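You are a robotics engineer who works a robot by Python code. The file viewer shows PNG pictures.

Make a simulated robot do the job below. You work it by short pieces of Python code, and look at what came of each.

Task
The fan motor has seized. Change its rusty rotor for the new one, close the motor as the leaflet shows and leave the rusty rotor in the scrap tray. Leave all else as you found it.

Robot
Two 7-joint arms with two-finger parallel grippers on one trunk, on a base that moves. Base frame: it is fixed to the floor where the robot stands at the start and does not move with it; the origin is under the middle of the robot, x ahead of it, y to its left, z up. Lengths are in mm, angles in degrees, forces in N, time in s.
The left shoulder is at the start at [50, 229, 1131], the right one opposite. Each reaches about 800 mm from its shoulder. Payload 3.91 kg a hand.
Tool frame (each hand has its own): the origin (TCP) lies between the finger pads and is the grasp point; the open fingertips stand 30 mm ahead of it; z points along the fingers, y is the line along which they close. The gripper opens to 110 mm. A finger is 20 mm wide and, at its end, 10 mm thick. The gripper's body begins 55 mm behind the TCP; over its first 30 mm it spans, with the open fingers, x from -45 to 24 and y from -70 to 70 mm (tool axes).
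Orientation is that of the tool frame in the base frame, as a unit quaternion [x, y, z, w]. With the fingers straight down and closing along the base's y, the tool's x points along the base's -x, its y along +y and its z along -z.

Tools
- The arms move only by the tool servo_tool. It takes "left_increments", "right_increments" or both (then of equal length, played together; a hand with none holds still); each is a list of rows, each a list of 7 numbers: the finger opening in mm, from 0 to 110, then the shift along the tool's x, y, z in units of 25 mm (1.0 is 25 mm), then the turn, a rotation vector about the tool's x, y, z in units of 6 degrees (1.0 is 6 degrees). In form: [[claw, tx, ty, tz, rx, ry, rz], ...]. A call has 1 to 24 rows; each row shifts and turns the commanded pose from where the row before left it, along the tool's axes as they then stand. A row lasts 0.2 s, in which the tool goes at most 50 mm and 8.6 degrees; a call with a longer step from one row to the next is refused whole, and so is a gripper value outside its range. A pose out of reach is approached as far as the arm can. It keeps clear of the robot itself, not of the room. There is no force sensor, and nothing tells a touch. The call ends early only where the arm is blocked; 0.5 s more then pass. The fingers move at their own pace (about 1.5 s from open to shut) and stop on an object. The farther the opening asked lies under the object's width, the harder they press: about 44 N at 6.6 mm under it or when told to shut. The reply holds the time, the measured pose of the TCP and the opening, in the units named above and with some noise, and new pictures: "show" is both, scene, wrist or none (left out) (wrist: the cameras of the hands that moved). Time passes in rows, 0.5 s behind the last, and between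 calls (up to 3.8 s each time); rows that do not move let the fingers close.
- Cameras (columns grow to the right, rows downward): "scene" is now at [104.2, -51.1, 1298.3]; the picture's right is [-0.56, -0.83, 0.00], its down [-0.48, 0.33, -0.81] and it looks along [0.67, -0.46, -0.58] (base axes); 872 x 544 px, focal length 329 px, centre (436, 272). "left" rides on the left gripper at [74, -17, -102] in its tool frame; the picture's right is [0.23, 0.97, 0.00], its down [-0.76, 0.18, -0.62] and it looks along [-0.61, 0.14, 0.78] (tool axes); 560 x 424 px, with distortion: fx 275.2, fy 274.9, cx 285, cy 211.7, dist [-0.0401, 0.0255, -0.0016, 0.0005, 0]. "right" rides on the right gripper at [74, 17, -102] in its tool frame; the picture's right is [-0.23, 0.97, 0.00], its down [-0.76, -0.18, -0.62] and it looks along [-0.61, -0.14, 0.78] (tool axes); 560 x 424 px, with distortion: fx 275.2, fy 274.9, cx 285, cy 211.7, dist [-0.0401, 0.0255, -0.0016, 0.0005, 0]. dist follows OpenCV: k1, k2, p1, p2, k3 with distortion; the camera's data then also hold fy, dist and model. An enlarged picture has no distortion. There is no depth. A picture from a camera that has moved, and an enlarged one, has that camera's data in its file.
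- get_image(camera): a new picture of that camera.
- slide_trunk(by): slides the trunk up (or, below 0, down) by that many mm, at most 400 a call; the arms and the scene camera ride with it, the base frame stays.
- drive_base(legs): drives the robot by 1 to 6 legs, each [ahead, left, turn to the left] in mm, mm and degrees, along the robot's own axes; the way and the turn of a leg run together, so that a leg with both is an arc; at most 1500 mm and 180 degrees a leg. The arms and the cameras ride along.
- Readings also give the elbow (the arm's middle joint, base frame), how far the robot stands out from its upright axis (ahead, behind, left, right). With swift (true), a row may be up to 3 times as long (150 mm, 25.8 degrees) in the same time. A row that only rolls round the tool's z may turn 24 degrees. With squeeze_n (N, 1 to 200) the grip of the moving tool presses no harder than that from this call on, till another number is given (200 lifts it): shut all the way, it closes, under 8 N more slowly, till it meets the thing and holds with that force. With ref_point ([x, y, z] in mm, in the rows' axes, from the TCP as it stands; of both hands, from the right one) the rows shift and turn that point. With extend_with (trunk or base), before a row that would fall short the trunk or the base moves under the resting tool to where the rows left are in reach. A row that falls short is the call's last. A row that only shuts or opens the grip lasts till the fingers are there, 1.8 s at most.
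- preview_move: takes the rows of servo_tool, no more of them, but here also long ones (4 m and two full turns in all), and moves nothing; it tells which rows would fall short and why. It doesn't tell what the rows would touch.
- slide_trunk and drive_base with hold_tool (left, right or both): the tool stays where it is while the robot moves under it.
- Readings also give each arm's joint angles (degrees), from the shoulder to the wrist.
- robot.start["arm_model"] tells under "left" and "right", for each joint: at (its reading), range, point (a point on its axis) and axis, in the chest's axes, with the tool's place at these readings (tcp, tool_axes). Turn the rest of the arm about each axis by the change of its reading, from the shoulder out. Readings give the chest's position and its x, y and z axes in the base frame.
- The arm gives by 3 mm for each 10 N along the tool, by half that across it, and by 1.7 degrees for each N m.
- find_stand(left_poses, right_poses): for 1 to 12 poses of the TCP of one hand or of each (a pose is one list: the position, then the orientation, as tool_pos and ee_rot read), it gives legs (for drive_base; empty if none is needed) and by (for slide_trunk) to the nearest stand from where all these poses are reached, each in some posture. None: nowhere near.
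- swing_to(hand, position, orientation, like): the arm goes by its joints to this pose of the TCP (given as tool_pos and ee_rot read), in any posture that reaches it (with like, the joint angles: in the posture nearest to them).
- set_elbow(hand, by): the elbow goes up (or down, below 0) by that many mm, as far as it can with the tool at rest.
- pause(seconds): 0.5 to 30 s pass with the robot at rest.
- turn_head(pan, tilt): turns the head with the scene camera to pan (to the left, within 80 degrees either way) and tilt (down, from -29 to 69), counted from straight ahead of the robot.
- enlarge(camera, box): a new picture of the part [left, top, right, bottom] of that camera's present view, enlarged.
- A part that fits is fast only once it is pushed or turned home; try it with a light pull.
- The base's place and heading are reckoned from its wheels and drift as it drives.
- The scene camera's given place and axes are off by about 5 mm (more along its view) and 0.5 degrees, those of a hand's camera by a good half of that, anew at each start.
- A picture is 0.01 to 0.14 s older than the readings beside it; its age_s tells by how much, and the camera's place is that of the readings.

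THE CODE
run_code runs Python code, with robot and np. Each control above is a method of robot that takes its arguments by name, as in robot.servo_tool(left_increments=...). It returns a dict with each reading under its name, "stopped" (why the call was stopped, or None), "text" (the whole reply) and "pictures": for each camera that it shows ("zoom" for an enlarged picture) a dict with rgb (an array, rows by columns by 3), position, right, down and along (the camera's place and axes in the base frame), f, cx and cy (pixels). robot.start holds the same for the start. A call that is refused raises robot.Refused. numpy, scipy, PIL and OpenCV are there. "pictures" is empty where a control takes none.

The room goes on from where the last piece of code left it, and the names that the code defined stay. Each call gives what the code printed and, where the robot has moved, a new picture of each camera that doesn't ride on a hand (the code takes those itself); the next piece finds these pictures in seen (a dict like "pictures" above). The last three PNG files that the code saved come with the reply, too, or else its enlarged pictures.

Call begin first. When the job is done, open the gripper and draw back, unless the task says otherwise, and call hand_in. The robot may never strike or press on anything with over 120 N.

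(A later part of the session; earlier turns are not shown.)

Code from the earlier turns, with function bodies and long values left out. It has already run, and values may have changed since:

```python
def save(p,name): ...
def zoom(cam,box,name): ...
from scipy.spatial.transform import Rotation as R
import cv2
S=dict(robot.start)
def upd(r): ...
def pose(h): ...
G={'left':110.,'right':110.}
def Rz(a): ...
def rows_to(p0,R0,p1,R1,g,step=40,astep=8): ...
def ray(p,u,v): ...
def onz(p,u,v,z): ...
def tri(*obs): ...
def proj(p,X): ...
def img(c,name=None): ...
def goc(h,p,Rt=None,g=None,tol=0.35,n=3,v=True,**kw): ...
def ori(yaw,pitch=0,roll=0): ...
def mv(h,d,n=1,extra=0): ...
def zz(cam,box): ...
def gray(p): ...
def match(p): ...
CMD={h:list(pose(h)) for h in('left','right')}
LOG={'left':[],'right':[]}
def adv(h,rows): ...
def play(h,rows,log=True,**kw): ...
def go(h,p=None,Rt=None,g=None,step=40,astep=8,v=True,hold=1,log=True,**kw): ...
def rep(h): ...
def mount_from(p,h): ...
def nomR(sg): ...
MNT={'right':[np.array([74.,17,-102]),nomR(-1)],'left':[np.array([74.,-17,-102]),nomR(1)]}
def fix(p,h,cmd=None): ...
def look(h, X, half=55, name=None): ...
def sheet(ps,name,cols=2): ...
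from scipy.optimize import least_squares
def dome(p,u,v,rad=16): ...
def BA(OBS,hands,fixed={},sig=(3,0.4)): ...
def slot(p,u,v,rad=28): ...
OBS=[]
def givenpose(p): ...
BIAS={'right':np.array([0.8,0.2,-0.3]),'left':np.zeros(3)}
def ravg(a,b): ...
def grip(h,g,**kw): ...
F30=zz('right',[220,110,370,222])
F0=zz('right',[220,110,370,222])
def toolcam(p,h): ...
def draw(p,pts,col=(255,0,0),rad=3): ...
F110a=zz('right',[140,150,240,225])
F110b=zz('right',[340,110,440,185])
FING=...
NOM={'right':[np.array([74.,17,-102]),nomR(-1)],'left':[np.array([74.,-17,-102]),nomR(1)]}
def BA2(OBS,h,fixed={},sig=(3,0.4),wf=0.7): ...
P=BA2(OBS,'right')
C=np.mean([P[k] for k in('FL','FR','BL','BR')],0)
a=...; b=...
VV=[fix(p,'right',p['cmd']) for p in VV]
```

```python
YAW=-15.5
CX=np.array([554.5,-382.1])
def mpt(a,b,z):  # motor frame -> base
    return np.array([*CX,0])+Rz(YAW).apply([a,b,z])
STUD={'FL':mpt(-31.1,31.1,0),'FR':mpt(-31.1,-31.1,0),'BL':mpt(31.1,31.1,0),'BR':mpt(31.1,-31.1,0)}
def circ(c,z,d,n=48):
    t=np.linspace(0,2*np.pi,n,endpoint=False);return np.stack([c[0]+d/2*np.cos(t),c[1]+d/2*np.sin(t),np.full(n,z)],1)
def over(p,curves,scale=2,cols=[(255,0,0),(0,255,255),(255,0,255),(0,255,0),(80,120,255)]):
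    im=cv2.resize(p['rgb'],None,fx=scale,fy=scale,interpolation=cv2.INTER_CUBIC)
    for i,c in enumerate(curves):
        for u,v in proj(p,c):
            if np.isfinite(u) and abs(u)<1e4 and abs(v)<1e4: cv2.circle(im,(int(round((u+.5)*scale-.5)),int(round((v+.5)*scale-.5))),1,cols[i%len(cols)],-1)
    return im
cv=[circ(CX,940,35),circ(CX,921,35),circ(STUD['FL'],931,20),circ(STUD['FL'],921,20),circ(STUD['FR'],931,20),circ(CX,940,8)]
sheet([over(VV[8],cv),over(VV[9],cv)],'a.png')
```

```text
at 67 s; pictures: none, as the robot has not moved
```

View /workdir/runs/start0/a.png

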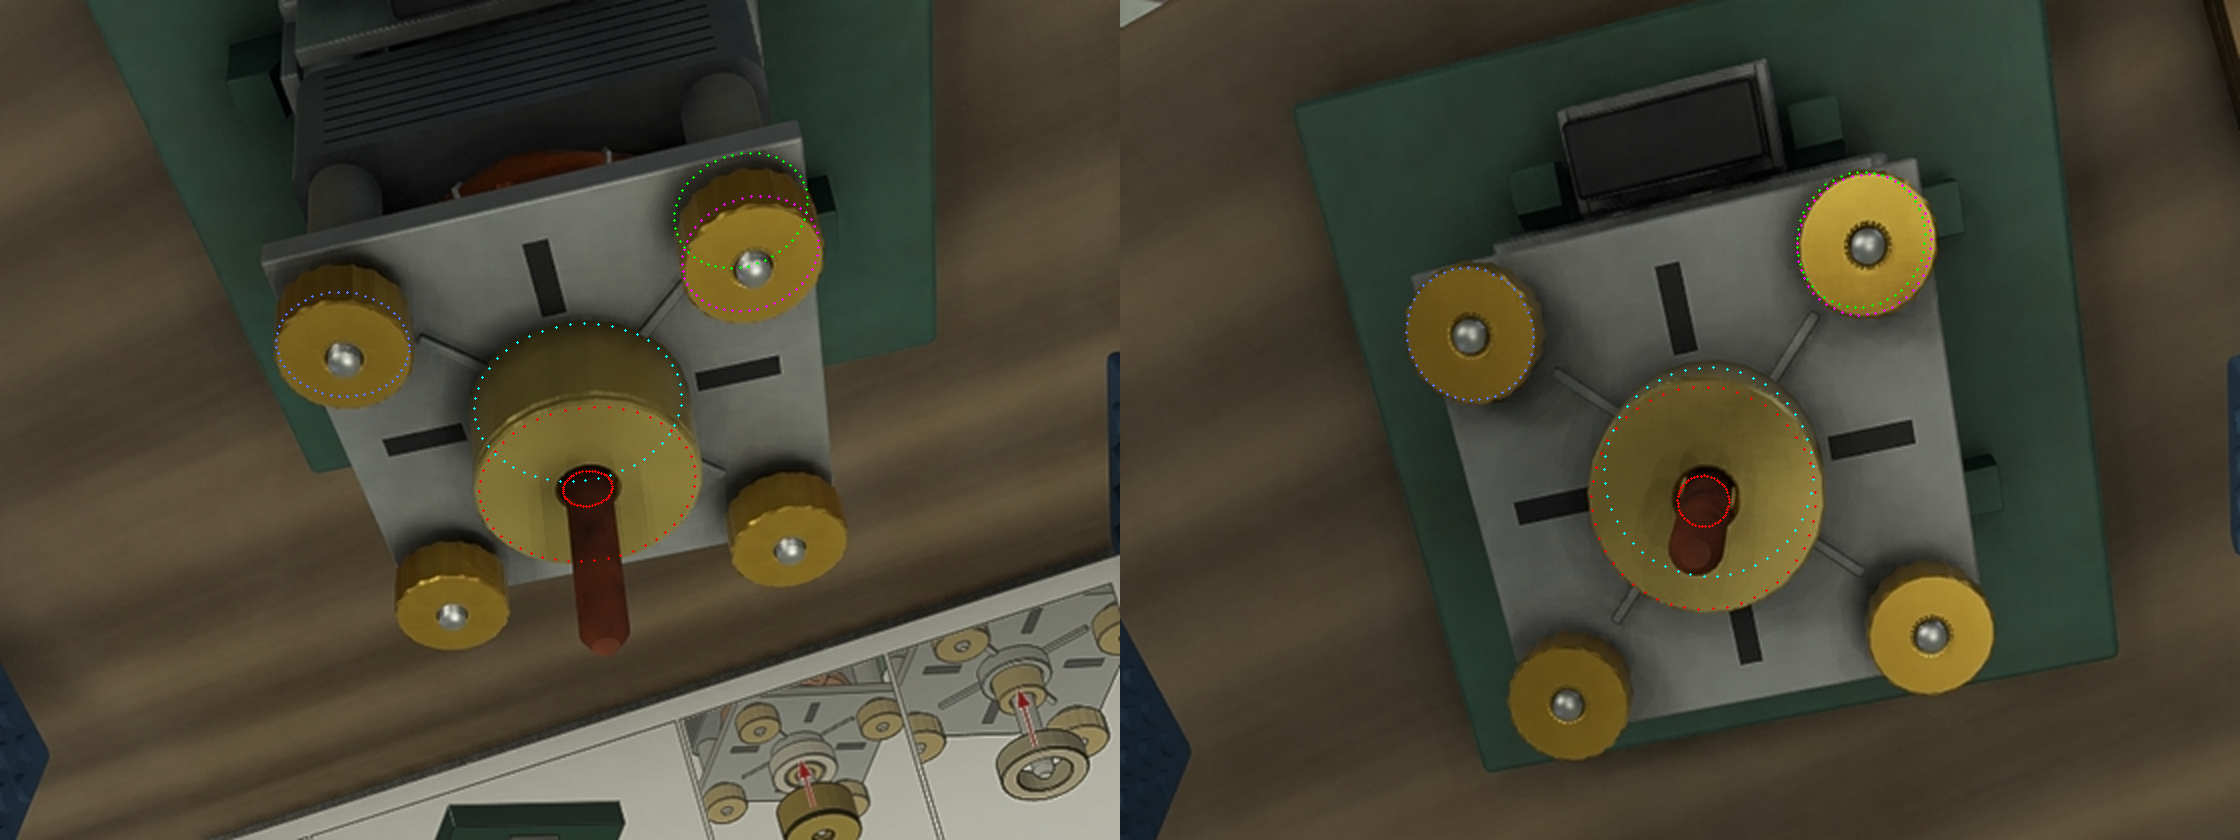

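```python
CMD['left']=list(pose('left'))
Rside=ori(-90,-58)
print(Rside.as_matrix().round(2))
camL=np.array([550,-85,960.])
pside=camL-Rside.apply([74,-17,-102]);print(pside)
p0_,R0_=CMD['left']
rows=rows_to(p0_,R0_,[520,-40,1080],ori(-90),110)+rows_to(np.array([520,-40,1080.]),ori(-90),pside,Rside,110)
print(len(rows));print(robot.preview_move(left_increments=rows)['text'])
```

```text
[[-0.    1.    0.  ]
 [ 0.53  0.   -0.85]
 [-0.85  0.   -0.53]]
[ 567.         -210.71493136  968.70379416]
20
left hand would fall short: row 9, 10, 11, 12, 14, 15, 16, 17, 18, 19, 20 (row 9: joint 6, 7 at its end (1 is at the shoulder); short by 6.0 mm and 4.0 degrees; another posture of the arm reaches the last pose; with extend_with the robot looks for a place from which the rows are in reach)
at 67 s; pictures: scene
```

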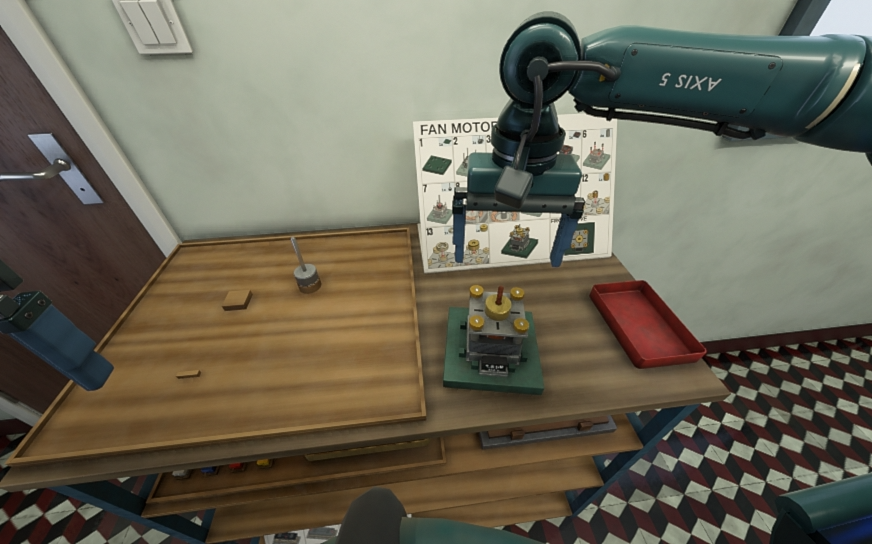

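```python
def pv(h,wps):
    p,Rr=CMD[h];rows=[]
    for q,Rq in wps:
        rows+=rows_to(p,Rr,q,Rq,G[h],step=60,astep=12);p,Rr=np.array(q,float),Rq
    t=robot.preview_move(**{h+'_increments':rows})['text'];print(len(rows),t)
for yaw,cam in((-90,[550,-85,960.]),(-75,[478,-95,960.]),(-60,[405,-125,960.])):
    Rs=ori(yaw,-58);ps=np.array(cam)-Rs.apply([74,-17,-102])
    print(yaw,ps);pv('left',[(ps+[0,60,80],Rs),(ps,Rs)])
```

```text
-90 [ 567.         -210.71493136  968.70379416]
11 left hand would fall short: row 7, 8, 9, 10, 11 (row 7: joint 7 at its end (1 is at the shoulder); short by 28.0 mm and 12.0 degrees; another posture of the arm reaches the last pose; with extend_with the robot looks for a place from which the rows are in reach)
-75 [ 526.95815754 -212.03137519  968.70379416]
10 left hand would fall short: row 7, 8, 9 (row 7: joint 7 at its end (1 is at the shoulder); short by 13.0 mm and 5.0 degrees; another posture of the arm reaches the last pose; with extend_with the robot looks for a place from which the rows are in reach)
-60 [ 482.57989754 -225.37232419  968.70379416]
9 left hand would fall short: row 5, 6, 7 (row 5: joint 4 at its end (1 is at the shoulder); short by 17.0 mm and 6.0 degrees; another posture of the arm reaches the last pose; with extend_with the robot looks for a place from which the rows are in reach)
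at 67 s; pictures: scene
```

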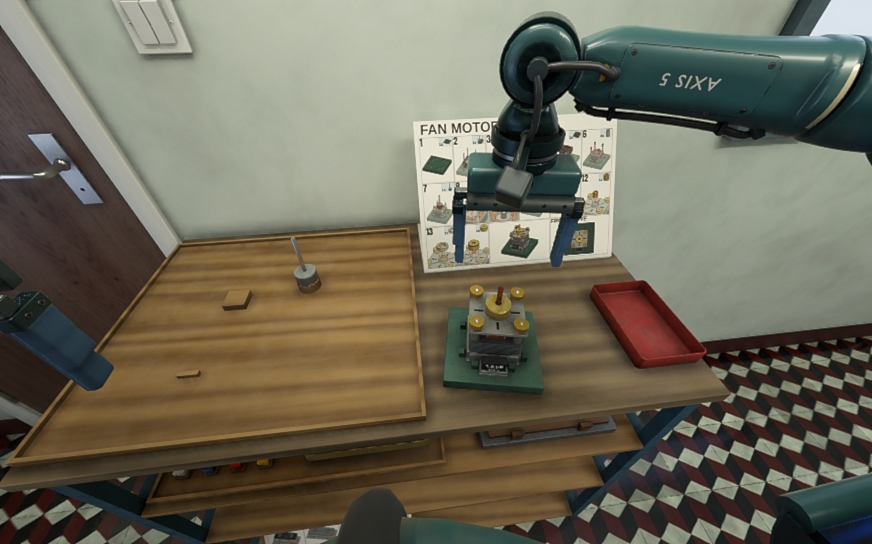

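```python
Rside=ori(-12,0,-80);camL=np.array([535,-80,968.]);pside=camL-Rside.apply([74,-17,-102]);print(pside,pside-190*Rside.apply([0,0,1]))
pv('left',[([520,0,1080],ori(-5,0,-20)),(pside+[-20,30,90],Rside),(pside,Rside)])
```

```text
[ 587.11187112 -190.75326356  933.54615408] [626.01494969  -7.72866881 966.53930783]
10 every row is in reach
at 67 s; pictures: scene
```

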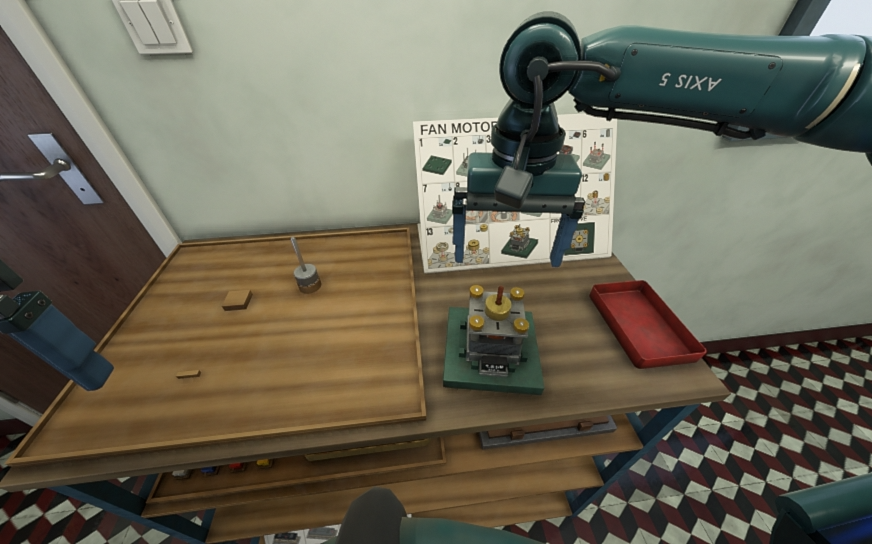

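```python
go('left',[520,0,1080],ori(-5,0,-20),g=110)
go('left',pside+[-20,30,90],Rside)
print(S['left_joint angles'],S['left_elbow'])
p=img('left','a.png')
```

```text
left cmd [ 520.   -0. 1080.] [-20.   0.  -5.] meas-cmd [-0.6 -1.9  1.3] [ 0.1  0.3 -0.2] gap 110.1 t 68.2
left cmd [ 567.1 -160.8 1023.5] [-80.   0. -12.] meas-cmd [ 1.9  1.5 -1.3] [ 0.   0.1 -0.1] gap 110.1 t 70.3
[69.4, 48.4, -75.5, 96.0, -25.7, 56.7, -173.1] [383.6, 223.9, 1056.7]
at 70 s; pictures: scene, a.png
```

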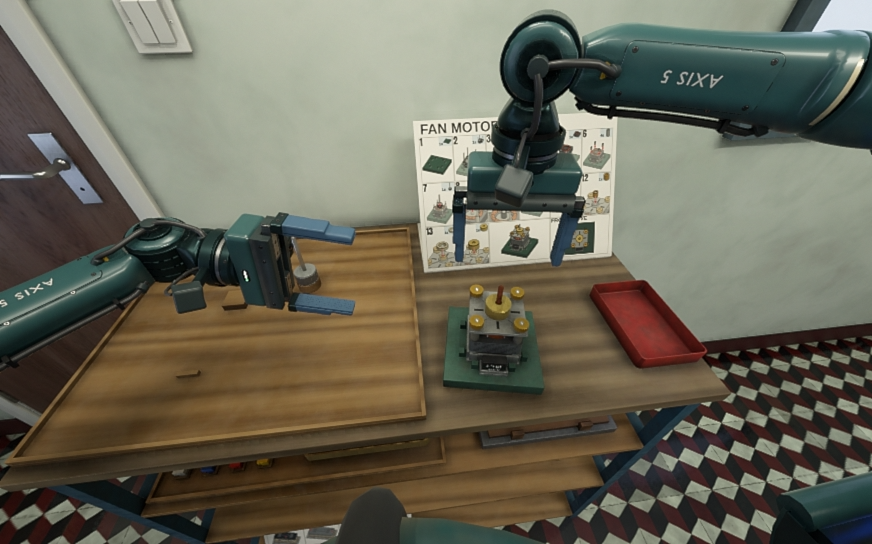

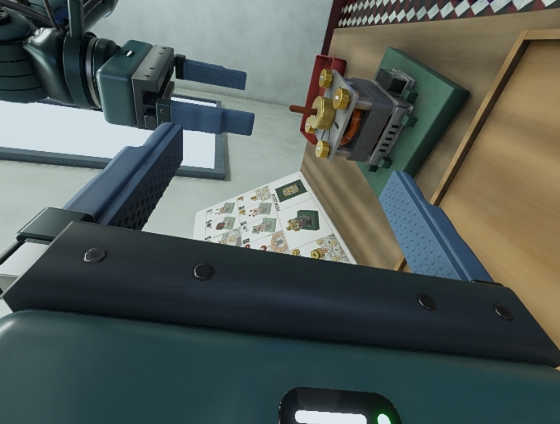

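```python
LV=[]
def blend(p,h):
    g=p['given'];Rc=R.from_matrix(np.stack([g['right'],g['down'],g['along']],1));Rt=Rc*NOM[h][1].inv()
    gp=g['position']-Rt.apply(NOM[h][0]);m=pose(h)
    return fix(p,h,(0.5*(CMD[h][0]+BIAS[h])+0.25*m[0]+0.25*gp,ravg(Rt,m[1])))
def upright(p,X,half,W=700,H=560):
    a=np.array(X,float)-p['position'];d=np.linalg.norm(a);a/=d
    r=np.cross(a,[0,0,1.]);r/=np.linalg.norm(r);dn=np.cross(a,r)
    f=H/2/half*d
    q=dict(position=p['position'],right=r,down=dn,along=a,f=f,cx=W/2,cy=H/2)
    K1=np.array([[p['f'],0,p['cx']],[0,p['f'],p['cy']],[0,0,1]]);K2=np.array([[f,0,W/2],[0,f,H/2],[0,0,1]])
    Hm=K2@np.stack([r,dn,a])@np.stack([p['right'],p['down'],p['along']],1)@np.linalg.inv(K1)
    q['rgb']=cv2.warpPerspective(p['rgb'],Hm,(W,H),flags=cv2.INTER_CUBIC);q['src']=p
    return q
LV.append(blend(look('left',[*CX,925],60),'left'))
go('left',pside,Rside,step=25,hold=2)
print(S['left_joint angles'],S['left_elbow'])
LV.append(blend(look('left',[*CX,925],60),'left'))
sheet([upright(l,[*CX,925],55) for l in LV],'a.png')
```

```text
left cmd [ 587.1 -190.8  933.5] [-80.   0. -12.] meas-cmd [-0.2 -1.   0.5] [ 0. -0.  0.] gap 110.1 t 71.7
[49.4, 35.1, -58.3, 84.6, -44.6, 63.0, -172.9] [383.5, 171.9, 968.6]
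at 72 s; pictures: scene, a.png
```

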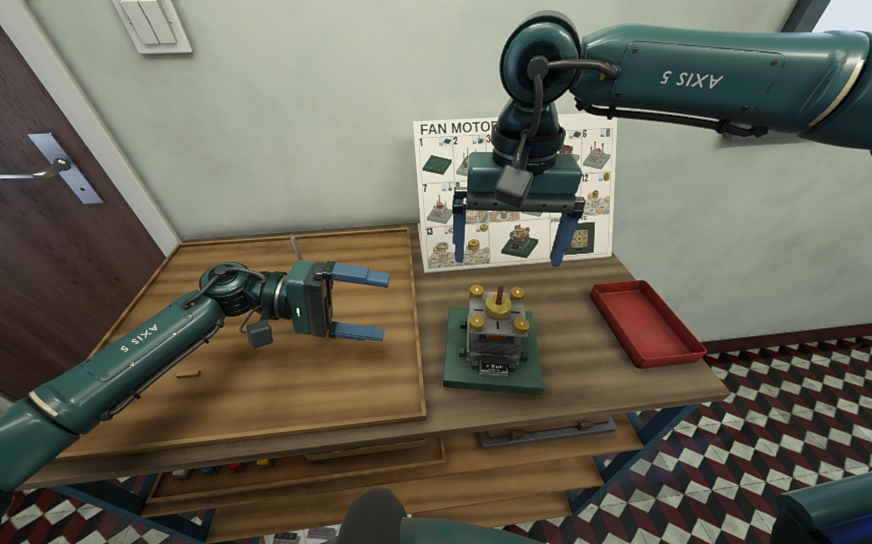

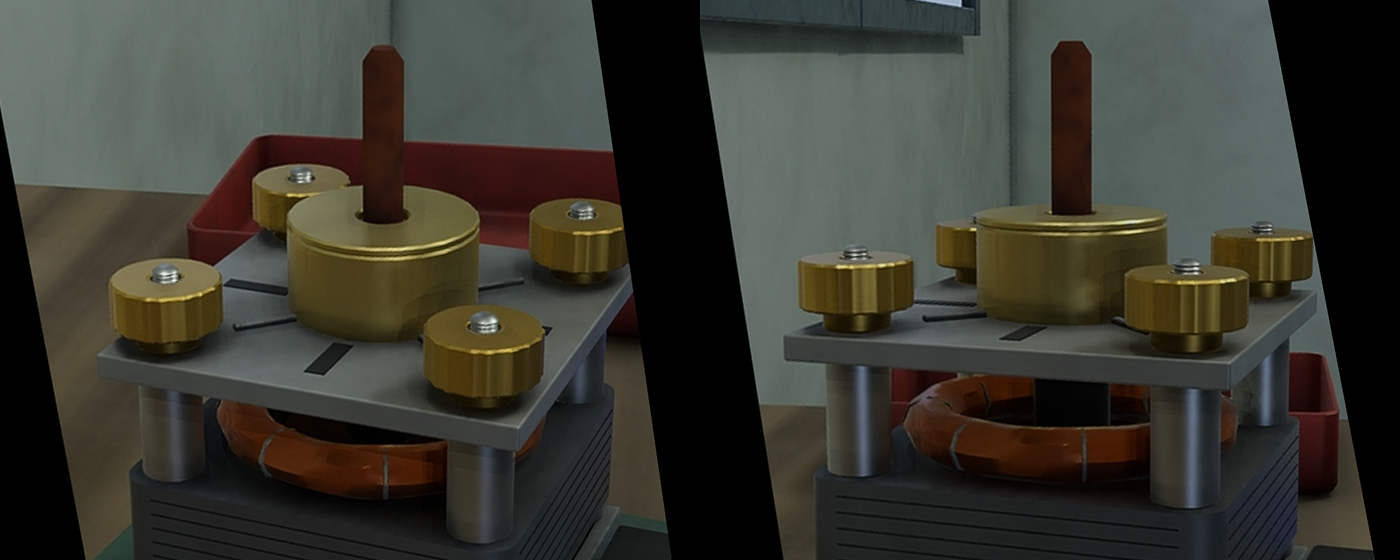

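```python
U=upright(LV[1],[*CX,925],55)
def repose(p,dp,dr):
    q=dict(p);Rr=R.from_rotvec(np.radians(dr))
    q['position']=p['position']+dp
    for k in('right','down','along'): q[k]=Rr.apply(p[k])
    return q
def res(x):
    q=repose(U,x[:3],x[3:6]);hw=x[8]
    pts=[mpt(hw,hw,920.3),mpt(-hw,hw,920.3),mpt(-hw,-hw,920.3),STUD['BL']+[0,0,x[6]],STUD['FL']+[0,0,x[6]],STUD['FR']+[0,0,x[6]],mpt(0,0,x[7])]
    uv=np.array([(85,336),(531,362),(616,290),(156,244),(487,258),(563,221),(371,41)])
    return np.concatenate([(proj(q,pts)-uv).ravel(),x[:3]/3,x[3:6]/0.5])
s=least_squares(res,[0,0,0,0,0,0,935,972,41]);print(np.round(s.x,2),np.round(s.fun,1))
SCp=repose(LV[1],s.x[:3],s.x[3:6]);SC={k:SCp[k] for k in('position','right','down','along')}
def side(X,half=30,W=700,H=560):
    full=dict(SC,f=275.2,fy=274.9,cx=285,cy=211.7,dist=np.array([-0.0401,0.0255,-0.0016,0.0005,0]))
    X=np.array(X,float);a=X-SC['position'];a/=np.linalg.norm(a);r=np.cross(a,[0,0,1.]);r/=np.linalg.norm(r);dn=np.cross(a,r)
    uv=proj(full,[X+sx*half*W/H*r+sy*half*dn for sx in(-1,1) for sy in(-1,1)])
    lo=np.maximum(np.floor(uv.min(0)),0);hi=np.minimum(np.ceil(uv.max(0)),[560,424])
    q=dict(zz('left',[int(lo[0]),int(lo[1]),int(hi[0]),int(hi[1])]));q.update(SC)
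    return upright(q,X,half,W,H)
def onv(p,u,v,c):  # point on the vertical plane through c that faces the camera
    o,d=ray(p,u,v);n=np.array([c[0]-o[0],c[1]-o[1],0]);n/=np.linalg.norm(n)
    return o+d*((np.array([c[0],c[1],0])-o)@n)/(d@n)
U=repose(U,s.x[:3],s.x[3:6])
FLn=STUD['FL']
for n,uv,c in(('nut top',(548,273),FLn),('nut head bottom',(548,324),FLn),('nut foot',(522,347),FLn),('nut L',(425,300),FLn),('cap top',(466,216),CX),('cap bottom',(278,308),CX),('sleeve L',(336,400),CX),('sleeve R',(410,400),CX),('coil top',(230,398),CX),('coil L',(205,425),CX),('shaft L',(352,150),CX),('shaft R',(391,150),CX),('spacer bottom',(451,502),FLn),('plate under',(531,389),mpt(-41,41,0))):
    X=onv(U,*uv,c);print(n,np.round(X,1),'r',np.round(np.hypot(X[0]-c[0],X[1]-c[1]),1))
```

```text
[ 3.5900e+00 -1.3000e+00  1.6800e+00  1.0000e-01 -3.4000e-01  1.1000e-01
  9.3590e+02  9.7264e+02  4.0870e+01] [-0.1 -0.7 -0.6  0.2  0.4  0.5  0.1  0.9  0.6 -0.5 -0.5 -0.4  0.2 -0.
  1.2 -0.4  0.6  0.2 -0.7  0.2]
nut top [ 522.7 -343.6  933.3] r 10.2
nut head bottom [ 522.5 -343.6  924.6] r 10.3
nut foot [ 526.9 -343.7  920.6] r 5.9
nut L [ 543.4 -344.   928.5] r 10.6
cap top [ 536.2 -383.1  938.9] r 18.3
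cap bottom [ 573.  -381.1  921. ] r 18.5
sleeve L [ 561.7 -381.7  902.5] r 7.2
sleeve R [ 547.1 -382.5  902.5] r 7.4
coil top [ 582.7 -380.6  903. ] r 28.2
coil L [ 587.7 -380.3  897.5] r 33.3
shaft L [ 558.3 -381.9  951.9] r 3.8
shaft R [ 550.8 -382.3  951.8] r 3.7
spacer bottom [ 538.9 -343.9  893.1] r 6.0
plate under [ 525.9 -331.6  915.9] r 0.1
at 72 s; pictures: none, as the robot has not moved
```

```python
L=LOG['right']
bp=np.mean([l[2]-l[0] for l in L],0);br=np.mean([(l[3]*l[1].inv()).as_rotvec() for l in L],0)
print(bp,np.degrees(br))
CMD['right']=[CMD['right'][0]+BIAS['right'],R.from_rotvec(br)*CMD['right'][1]];BIAS['right']=np.zeros(3);LOG['right']=[]
RM=ori(YAW)
def at(xy,tipz): return np.array([xy[0],xy[1],tipz+30.])
def hand(half=32,dz=30,h='right'):
    X=CMD[h][0]+CMD[h][1].apply([0,0,dz]); return blend(look(h,X,half),h)
def axisline(c,z0,z1): return np.array([[c[0],c[1],z] for z in np.linspace(z0,z1,30)])
def both(X,name='a.png',half=32,curves=[]):
    s_=side(X,half,W=660,H=525);hp=hand(half)
    sheet([over(s_,curves,1),over(hp,curves,1.25)],name);return s_,hp
go('right',at(CX,985),RM,g=50)
go('right',at(CX,945),RM,step=20,hold=2)
s_,hp=both([*CX,945],curves=[axisline(CX,915,985)])
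```

```text
[ 0.96153846  0.17692308 -0.2       ] [-0.16291555  0.10178563 -0.18461013]
right cmd [ 554.5 -382.1 1015. ] [  0.    0.  -15.5] meas-cmd [-1.8 -0.1  0. ] [-0.1 -0.1 -0. ] gap 50.4 t 72.6
right cmd [ 554.5 -382.1  975. ] [  0.    0.  -15.5] meas-cmd [-1.8 -1.7  1.4] [-0.1 -0.1 -0. ] gap 50.4 t 73.5
at 74 s; pictures: scene, a.png
```

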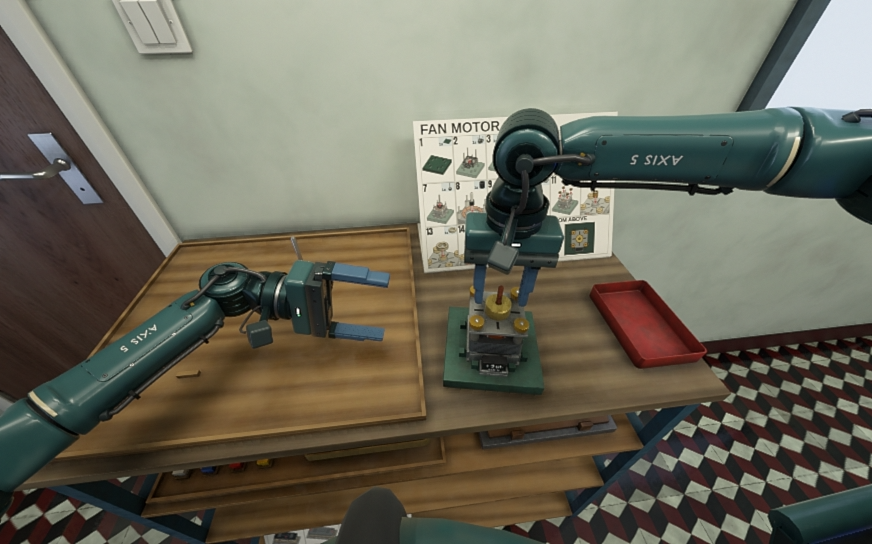

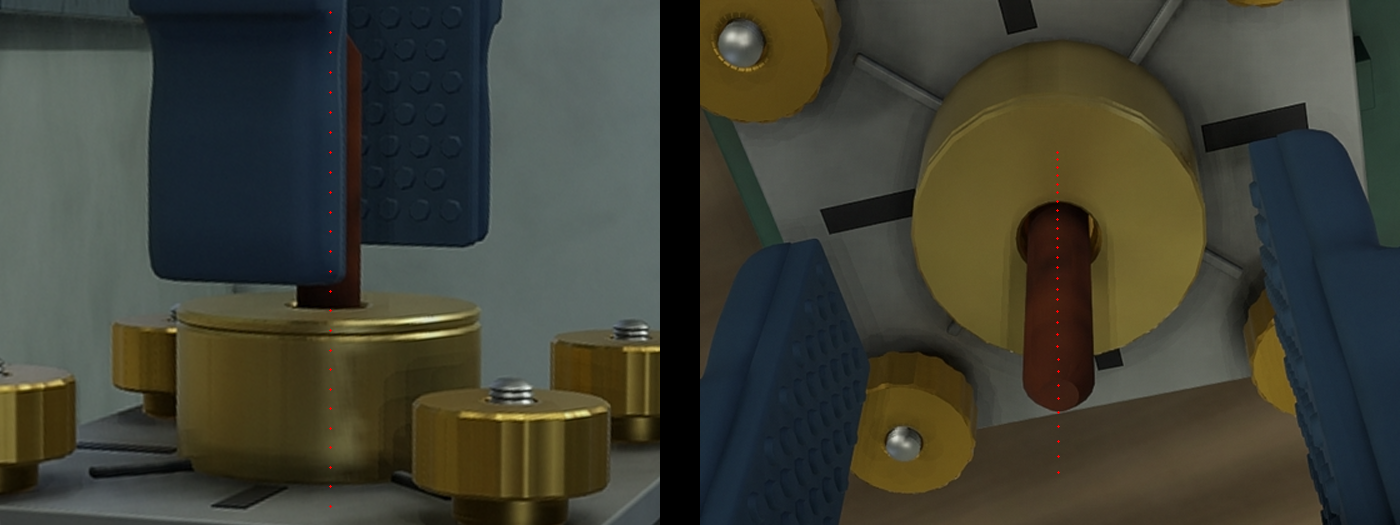

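```python
def tips(h='right',g=None):
    g=S[h+'_finger_gap'] if g is None else g
    p,Rr=CMD[h];pts=[]
    for sy in(-1,1):
        for x in np.linspace(-10,10,11): pts.append([x,sy*(g/2+1),30])
        for y in np.linspace(1,10,5):
            for x in(-10,10): pts.append([x,sy*(g/2+y),30])
    return p+Rr.apply(pts)
go('right',at(CX,927),RM,step=10,hold=2)
s_,hp=both([*CX,935],curves=[axisline(CX,915,985),tips()])
```

```text
right cmd [ 554.5 -382.1  957. ] [  0.    0.  -15.5] meas-cmd [-1.  -0.6  1.2] [-0.1 -0.1 -0. ] gap 50.4 t 74.4
at 74 s; pictures: scene, a.png
```

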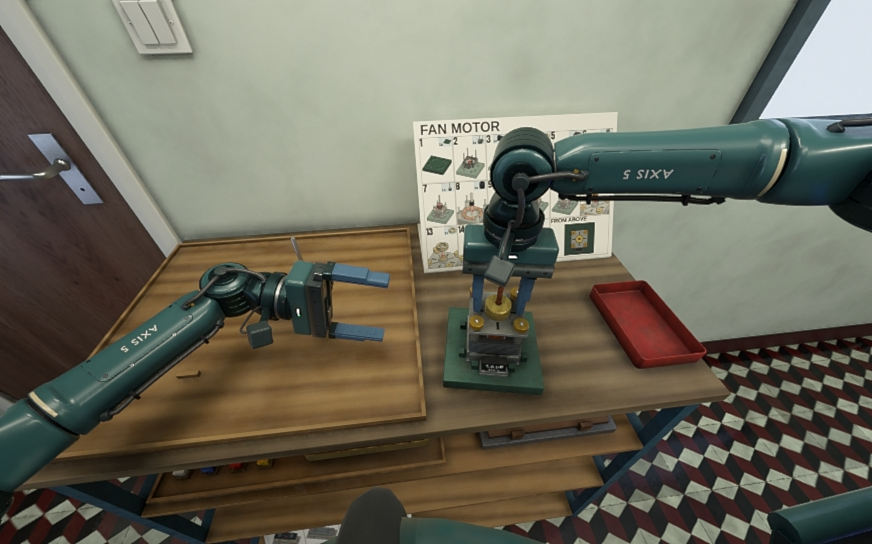

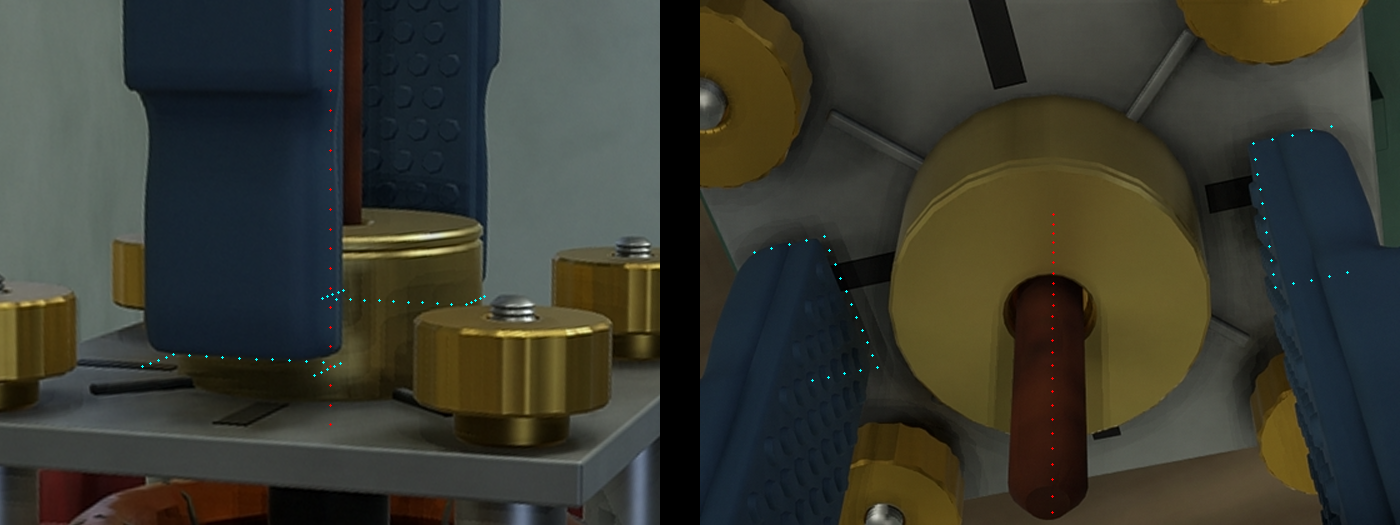

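```python
grip('right',0,squeeze_n=20);rep('right')
go('right',at(CX,932),RM,step=2.5,hold=2)
s_,hp=both([*CX,935],curves=[axisline(CX,915,985)])
```

```text
right cmd [ 554.5 -382.1  957. ] [  0.    0.  -15.5] meas-cmd [-1.  -0.7  1. ] [-0.1 -0.1 -0. ] gap 36.8 t 75.8
right cmd [ 554.5 -382.1  962. ] [  0.    0.  -15.5] meas-cmd [ 0.6 -0.3  1.1] [-0.1 -0.1 -0. ] gap 36.6 t 76.7
at 77 s; pictures: scene, a.png
```

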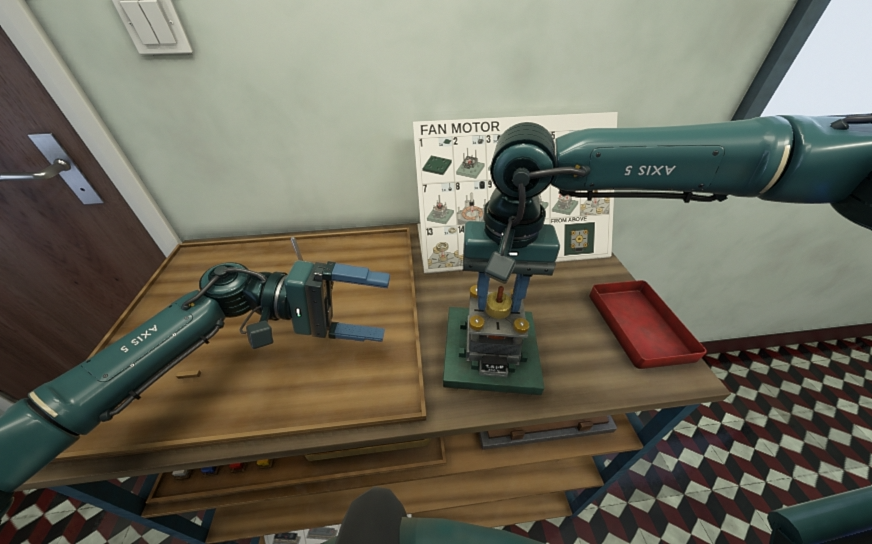

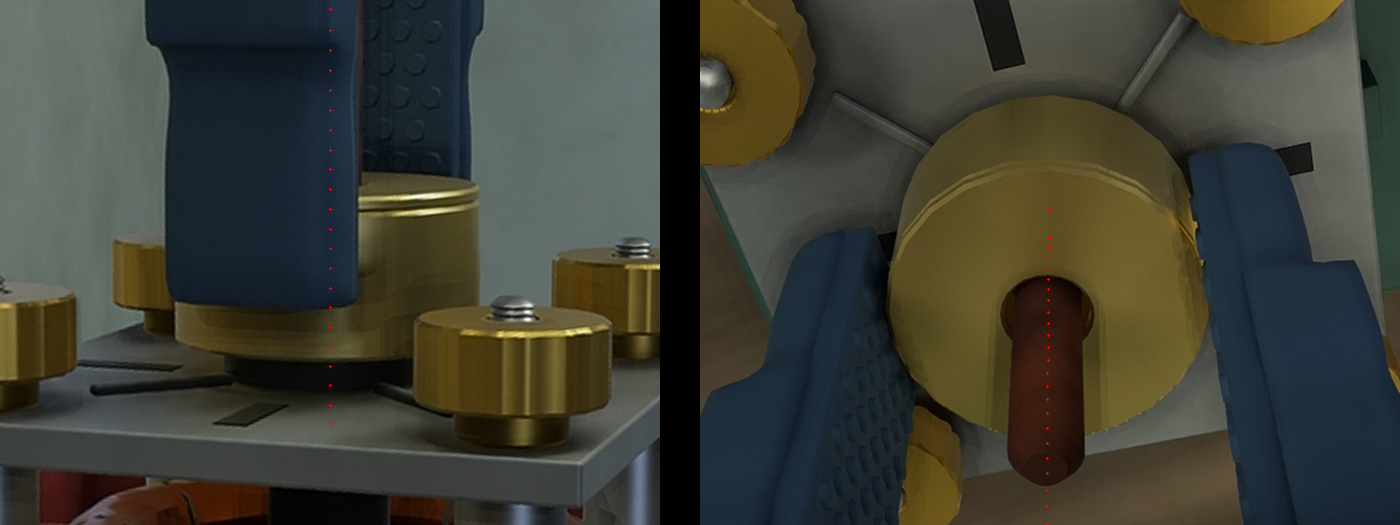

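```python
REF={'cap':dict(tip=927,hp=hp)}
go('right',at(CX,995),RM,step=6,hold=1)
s_,hp=both([*CX,935],half=26,curves=[axisline(CX,915,985)])
q=side([*CX,980],35);save(q,'b.png')
REF['felt_side']=s_
```

```text
right cmd [ 554.5 -382.1 1025. ] [  0.    0.  -15.5] meas-cmd [-0.5  0.7 -1.6] [-0.1 -0.1 -0. ] gap 36.6 t 79.2
at 79 s; pictures: scene, a.png, b.png
```

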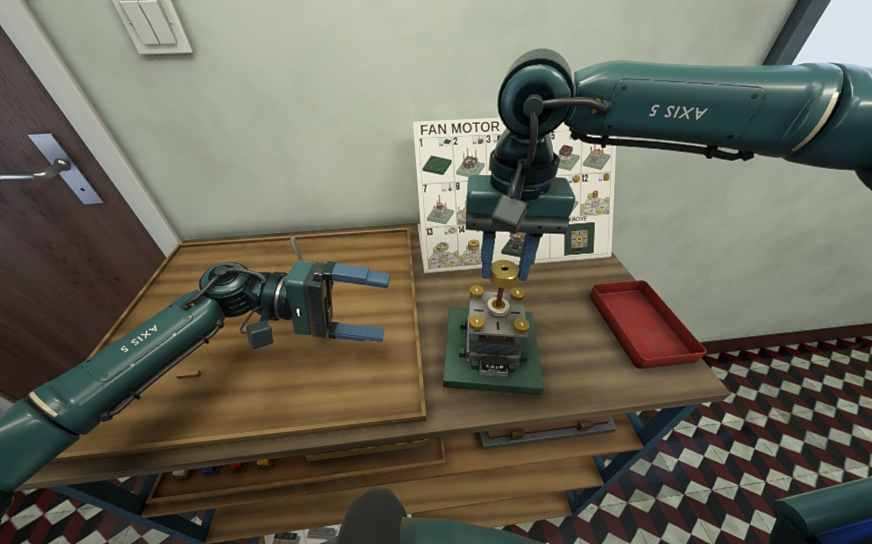

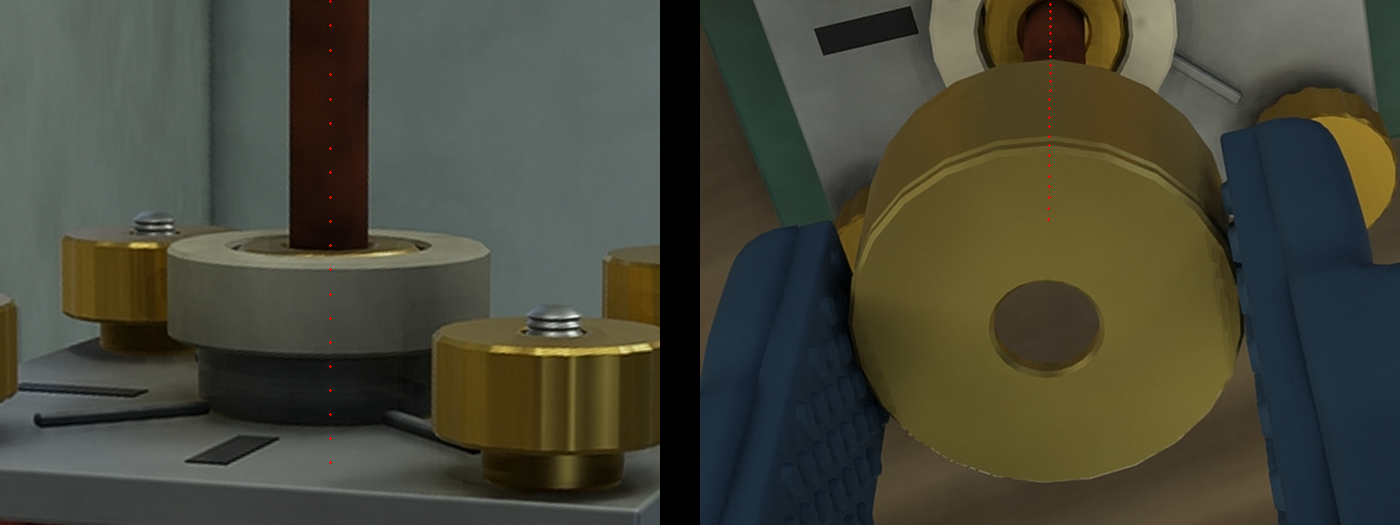

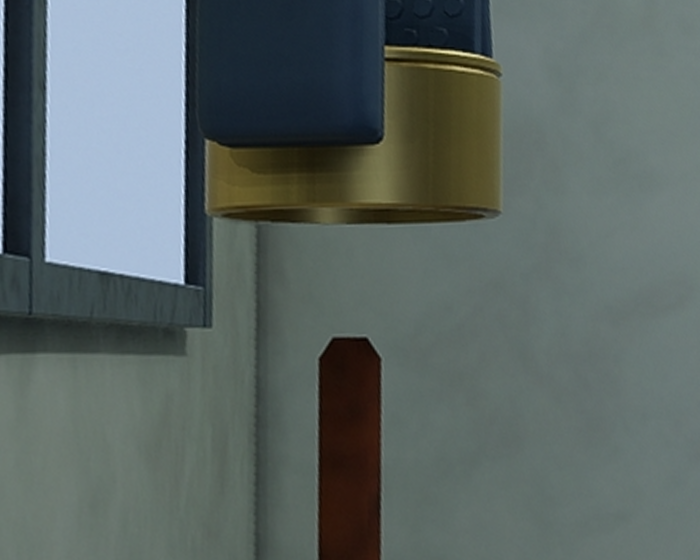

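```python
for n,uv in(('felt top',(167,249)),('felt bot',(167,335)),('felt R',(490,290)),('collar L',(199,400)),('bush L',(243,247)),('bush R',(421,250))):
    X=onv(s_,*uv,CX);print(n,np.round(X,1),np.round(np.hypot(*(X[:2]-CX)),1))
q=side(mpt(-40,75,835),50,W=1000,H=600)
sheet([over(q,[np.array([mpt(x,75,z) for x in np.linspace(-75,75,60)]) for z in(843,825)],1)],'a.png',1)
```

```text
felt top [ 570.6 -381.2  936.3] 16.1
felt bot [ 570.7 -381.2  927.8] 16.2
felt R [ 538.7 -383.   932.3] 15.9
collar L [ 567.5 -381.4  921.2] 13.0
bush L [ 563.1 -381.6  936.5] 8.6
bush R [ 545.5 -382.6  936.2] 9.0
at 79 s; pictures: a.png
```

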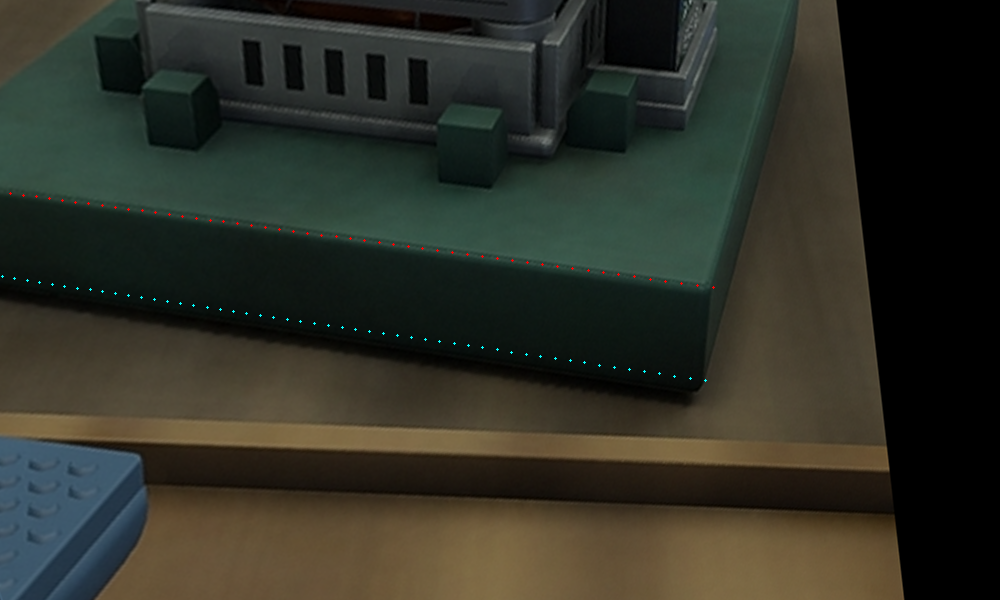

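```python
TZ=822.8
PARK={'cap':(680,-548)}
go('right',at((600,-545),995),RM,step=30)
pw=blend(img('right'),'right')
go('right',at(PARK['cap'],900),RM,step=25)
pw2=blend(img('right'),'right')
grid=[circ((x,-548),TZ,20,16) for x in(470,505,540,575,610,645,680)]
sheet([over(pw,grid,1.4),over(pw2,grid,1.4)],'a.png')
print(S['right_joint angles'],S['right_elbow'])
```

```text
right cmd [ 600. -545. 1025.] [  0.    0.  -15.5] meas-cmd [-0.1 -0.   1. ] [-0.1 -0.1 -0. ] gap 36.6 t 81.0
Traceback (most recent call last):
  File "code38", line 5, in <module>
    pw=blend(img('right'),'right')
  File "code31", line 4, in blend
    g=p['given'];Rc=R.from_matrix(np.stack([g['right'],g['down'],g['along']],1));Rt=Rc*NOM[h][1].inv()
      ~^^^^^^^^^
KeyError: 'given'
at 81 s; pictures: scene
```

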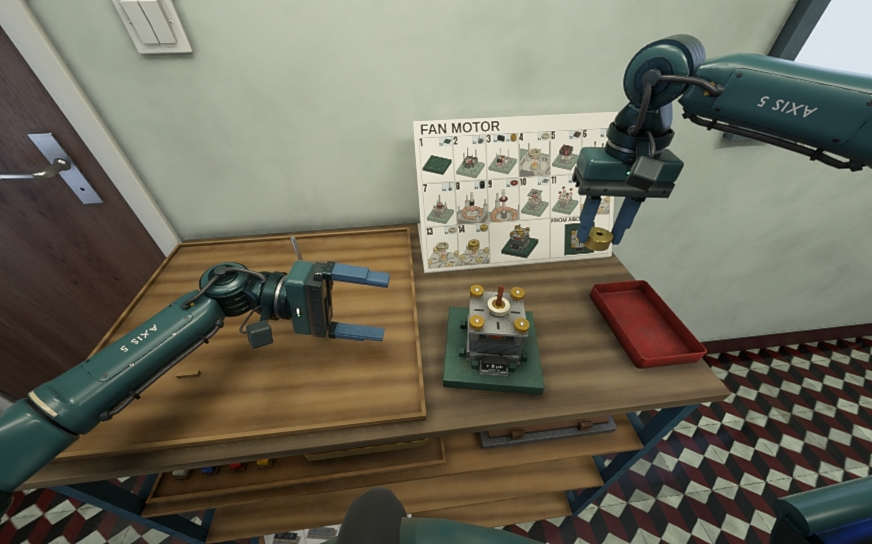

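```python
def wide(h='right'): return blend(fix(img(h),h),h)
pw=wide()
grid=[circ((x,-548),TZ,20,16) for x in(470,505,540,575,610,645,680)]
sheet([over(pw,grid,2)],'a.png',1)
print(S['right_joint angles'],S['right_elbow'])
sc=img('scene')
for uv in((424,273),(612,256)): print(onz(sc,*uv,TZ))
```

```text
[109.0, 58.5, -100.4, 95.2, -79.8, 95.0, -128.3] [347.3, -702.4, 1185.4]
[ 754.69794673 -304.30348401  822.8       ]
[ 736.13461386 -728.68216524  822.8       ]
at 81 s; pictures: a.png
```

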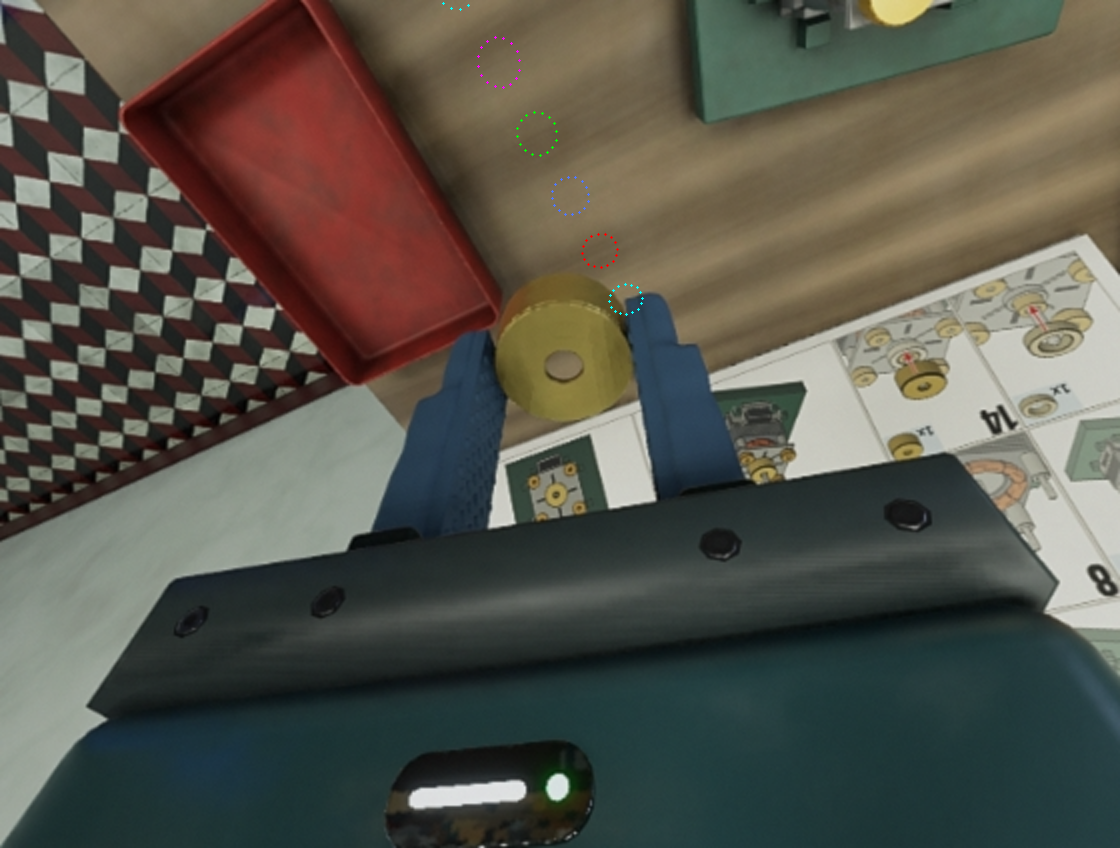

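```python
PARK={'cap':(672,-555)}
go('right',at(PARK['cap'],880),RM,step=30)
go('right',at(PARK['cap'],834),RM,step=12,hold=2)
q1=side([*PARK['cap'],835],30,660,525);h1=hand()
go('right',at(PARK['cap'],829.7),RM,step=5,hold=2)
q2=side([*PARK['cap'],835],30,660,525);h2=hand()
cv=[circ(PARK['cap'],TZ,36.8)]
sheet([over(q1,cv,1),over(q2,cv,1),h1,h2],'a.png')
```

```text
right cmd [ 672. -555.  910.] [  0.    0.  -15.5] meas-cmd [-0.8 -1.9 -0.7] [-0.1 -0.1 -0. ] gap 36.6 t 82.6
right cmd [ 672. -555.  864.] [  0.    0.  -15.5] meas-cmd [-0.9 -0.8  0.1] [-0.1 -0.1 -0. ] gap 36.6 t 83.8
right cmd [ 672.  -555.   859.7] [  0.    0.  -15.5] meas-cmd [-0.6 -1.2 -0.2] [-0.1 -0.1 -0. ] gap 36.6 t 84.5
at 85 s; pictures: scene, a.png
```

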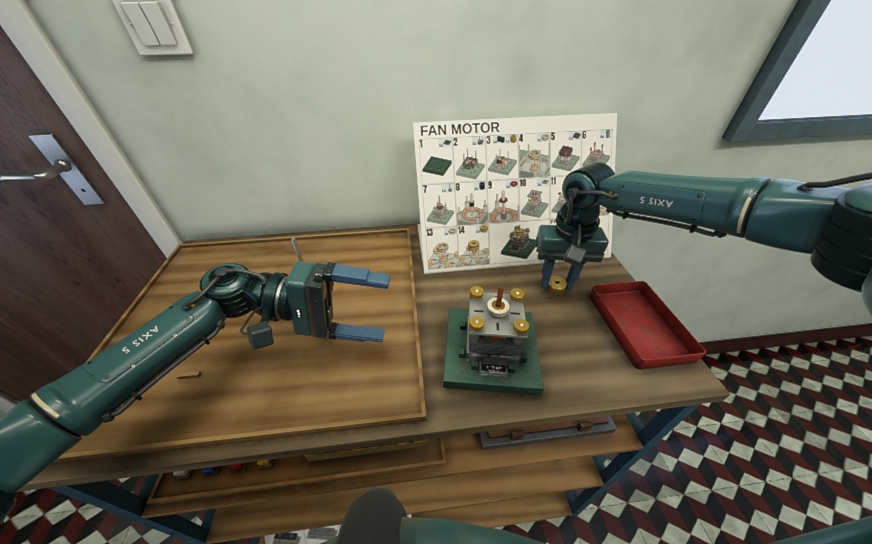

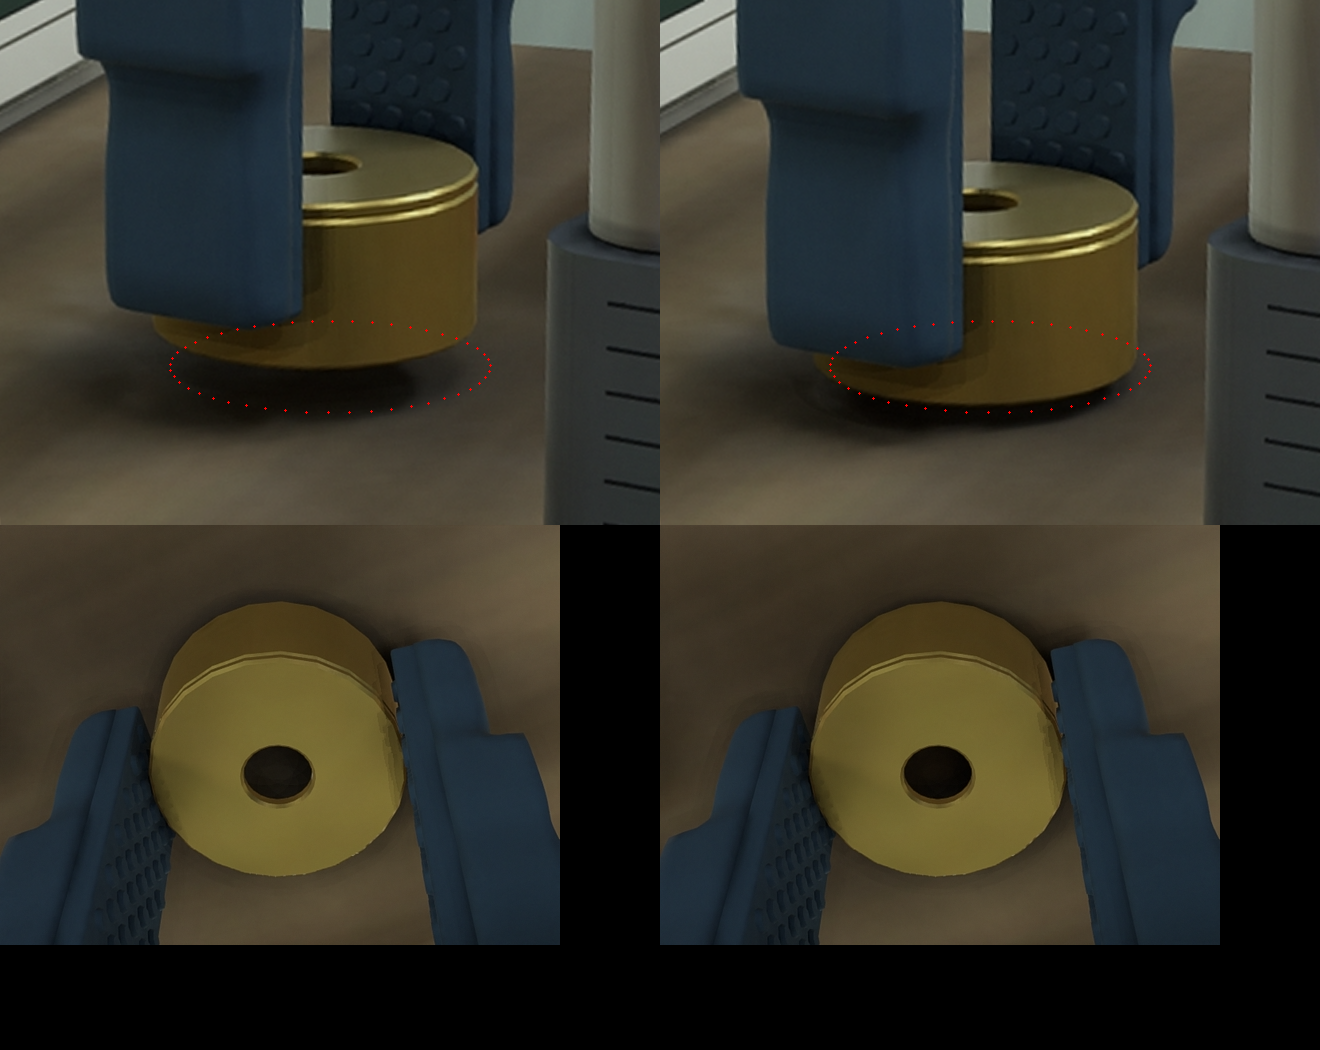

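```python
go('right',at(PARK['cap'],828.2),RM,step=5,hold=2)
q1=side([*PARK['cap'],835],30,660,525);h1=hand()
grip('right',48);rep('right')
q2=side([*PARK['cap'],835],30,660,525);h2=hand()
REF['cap']['ptip']=828.2;REF['cap']['park']=h1
go('right',at(PARK['cap'],870),RM,step=15)
sheet([over(q1,cv,1),over(q2,cv,1),h1,h2],'a.png')
```

```text
right cmd [ 672.  -555.   858.2] [  0.    0.  -15.5] meas-cmd [ 0.7 -0.2  0.6] [-0.1 -0.1 -0. ] gap 36.6 t 85.2
right cmd [ 672.  -555.   858.2] [  0.    0.  -15.5] meas-cmd [ 0.7 -0.1  0.5] [-0.1 -0.1 -0. ] gap 47.6 t 85.8
right cmd [ 672. -555.  900.] [  0.    0.  -15.5] meas-cmd [-0.9 -1.5  1.3] [-0.1 -0.1 -0. ] gap 47.6 t 86.8
at 87 s; pictures: scene, a.png
```

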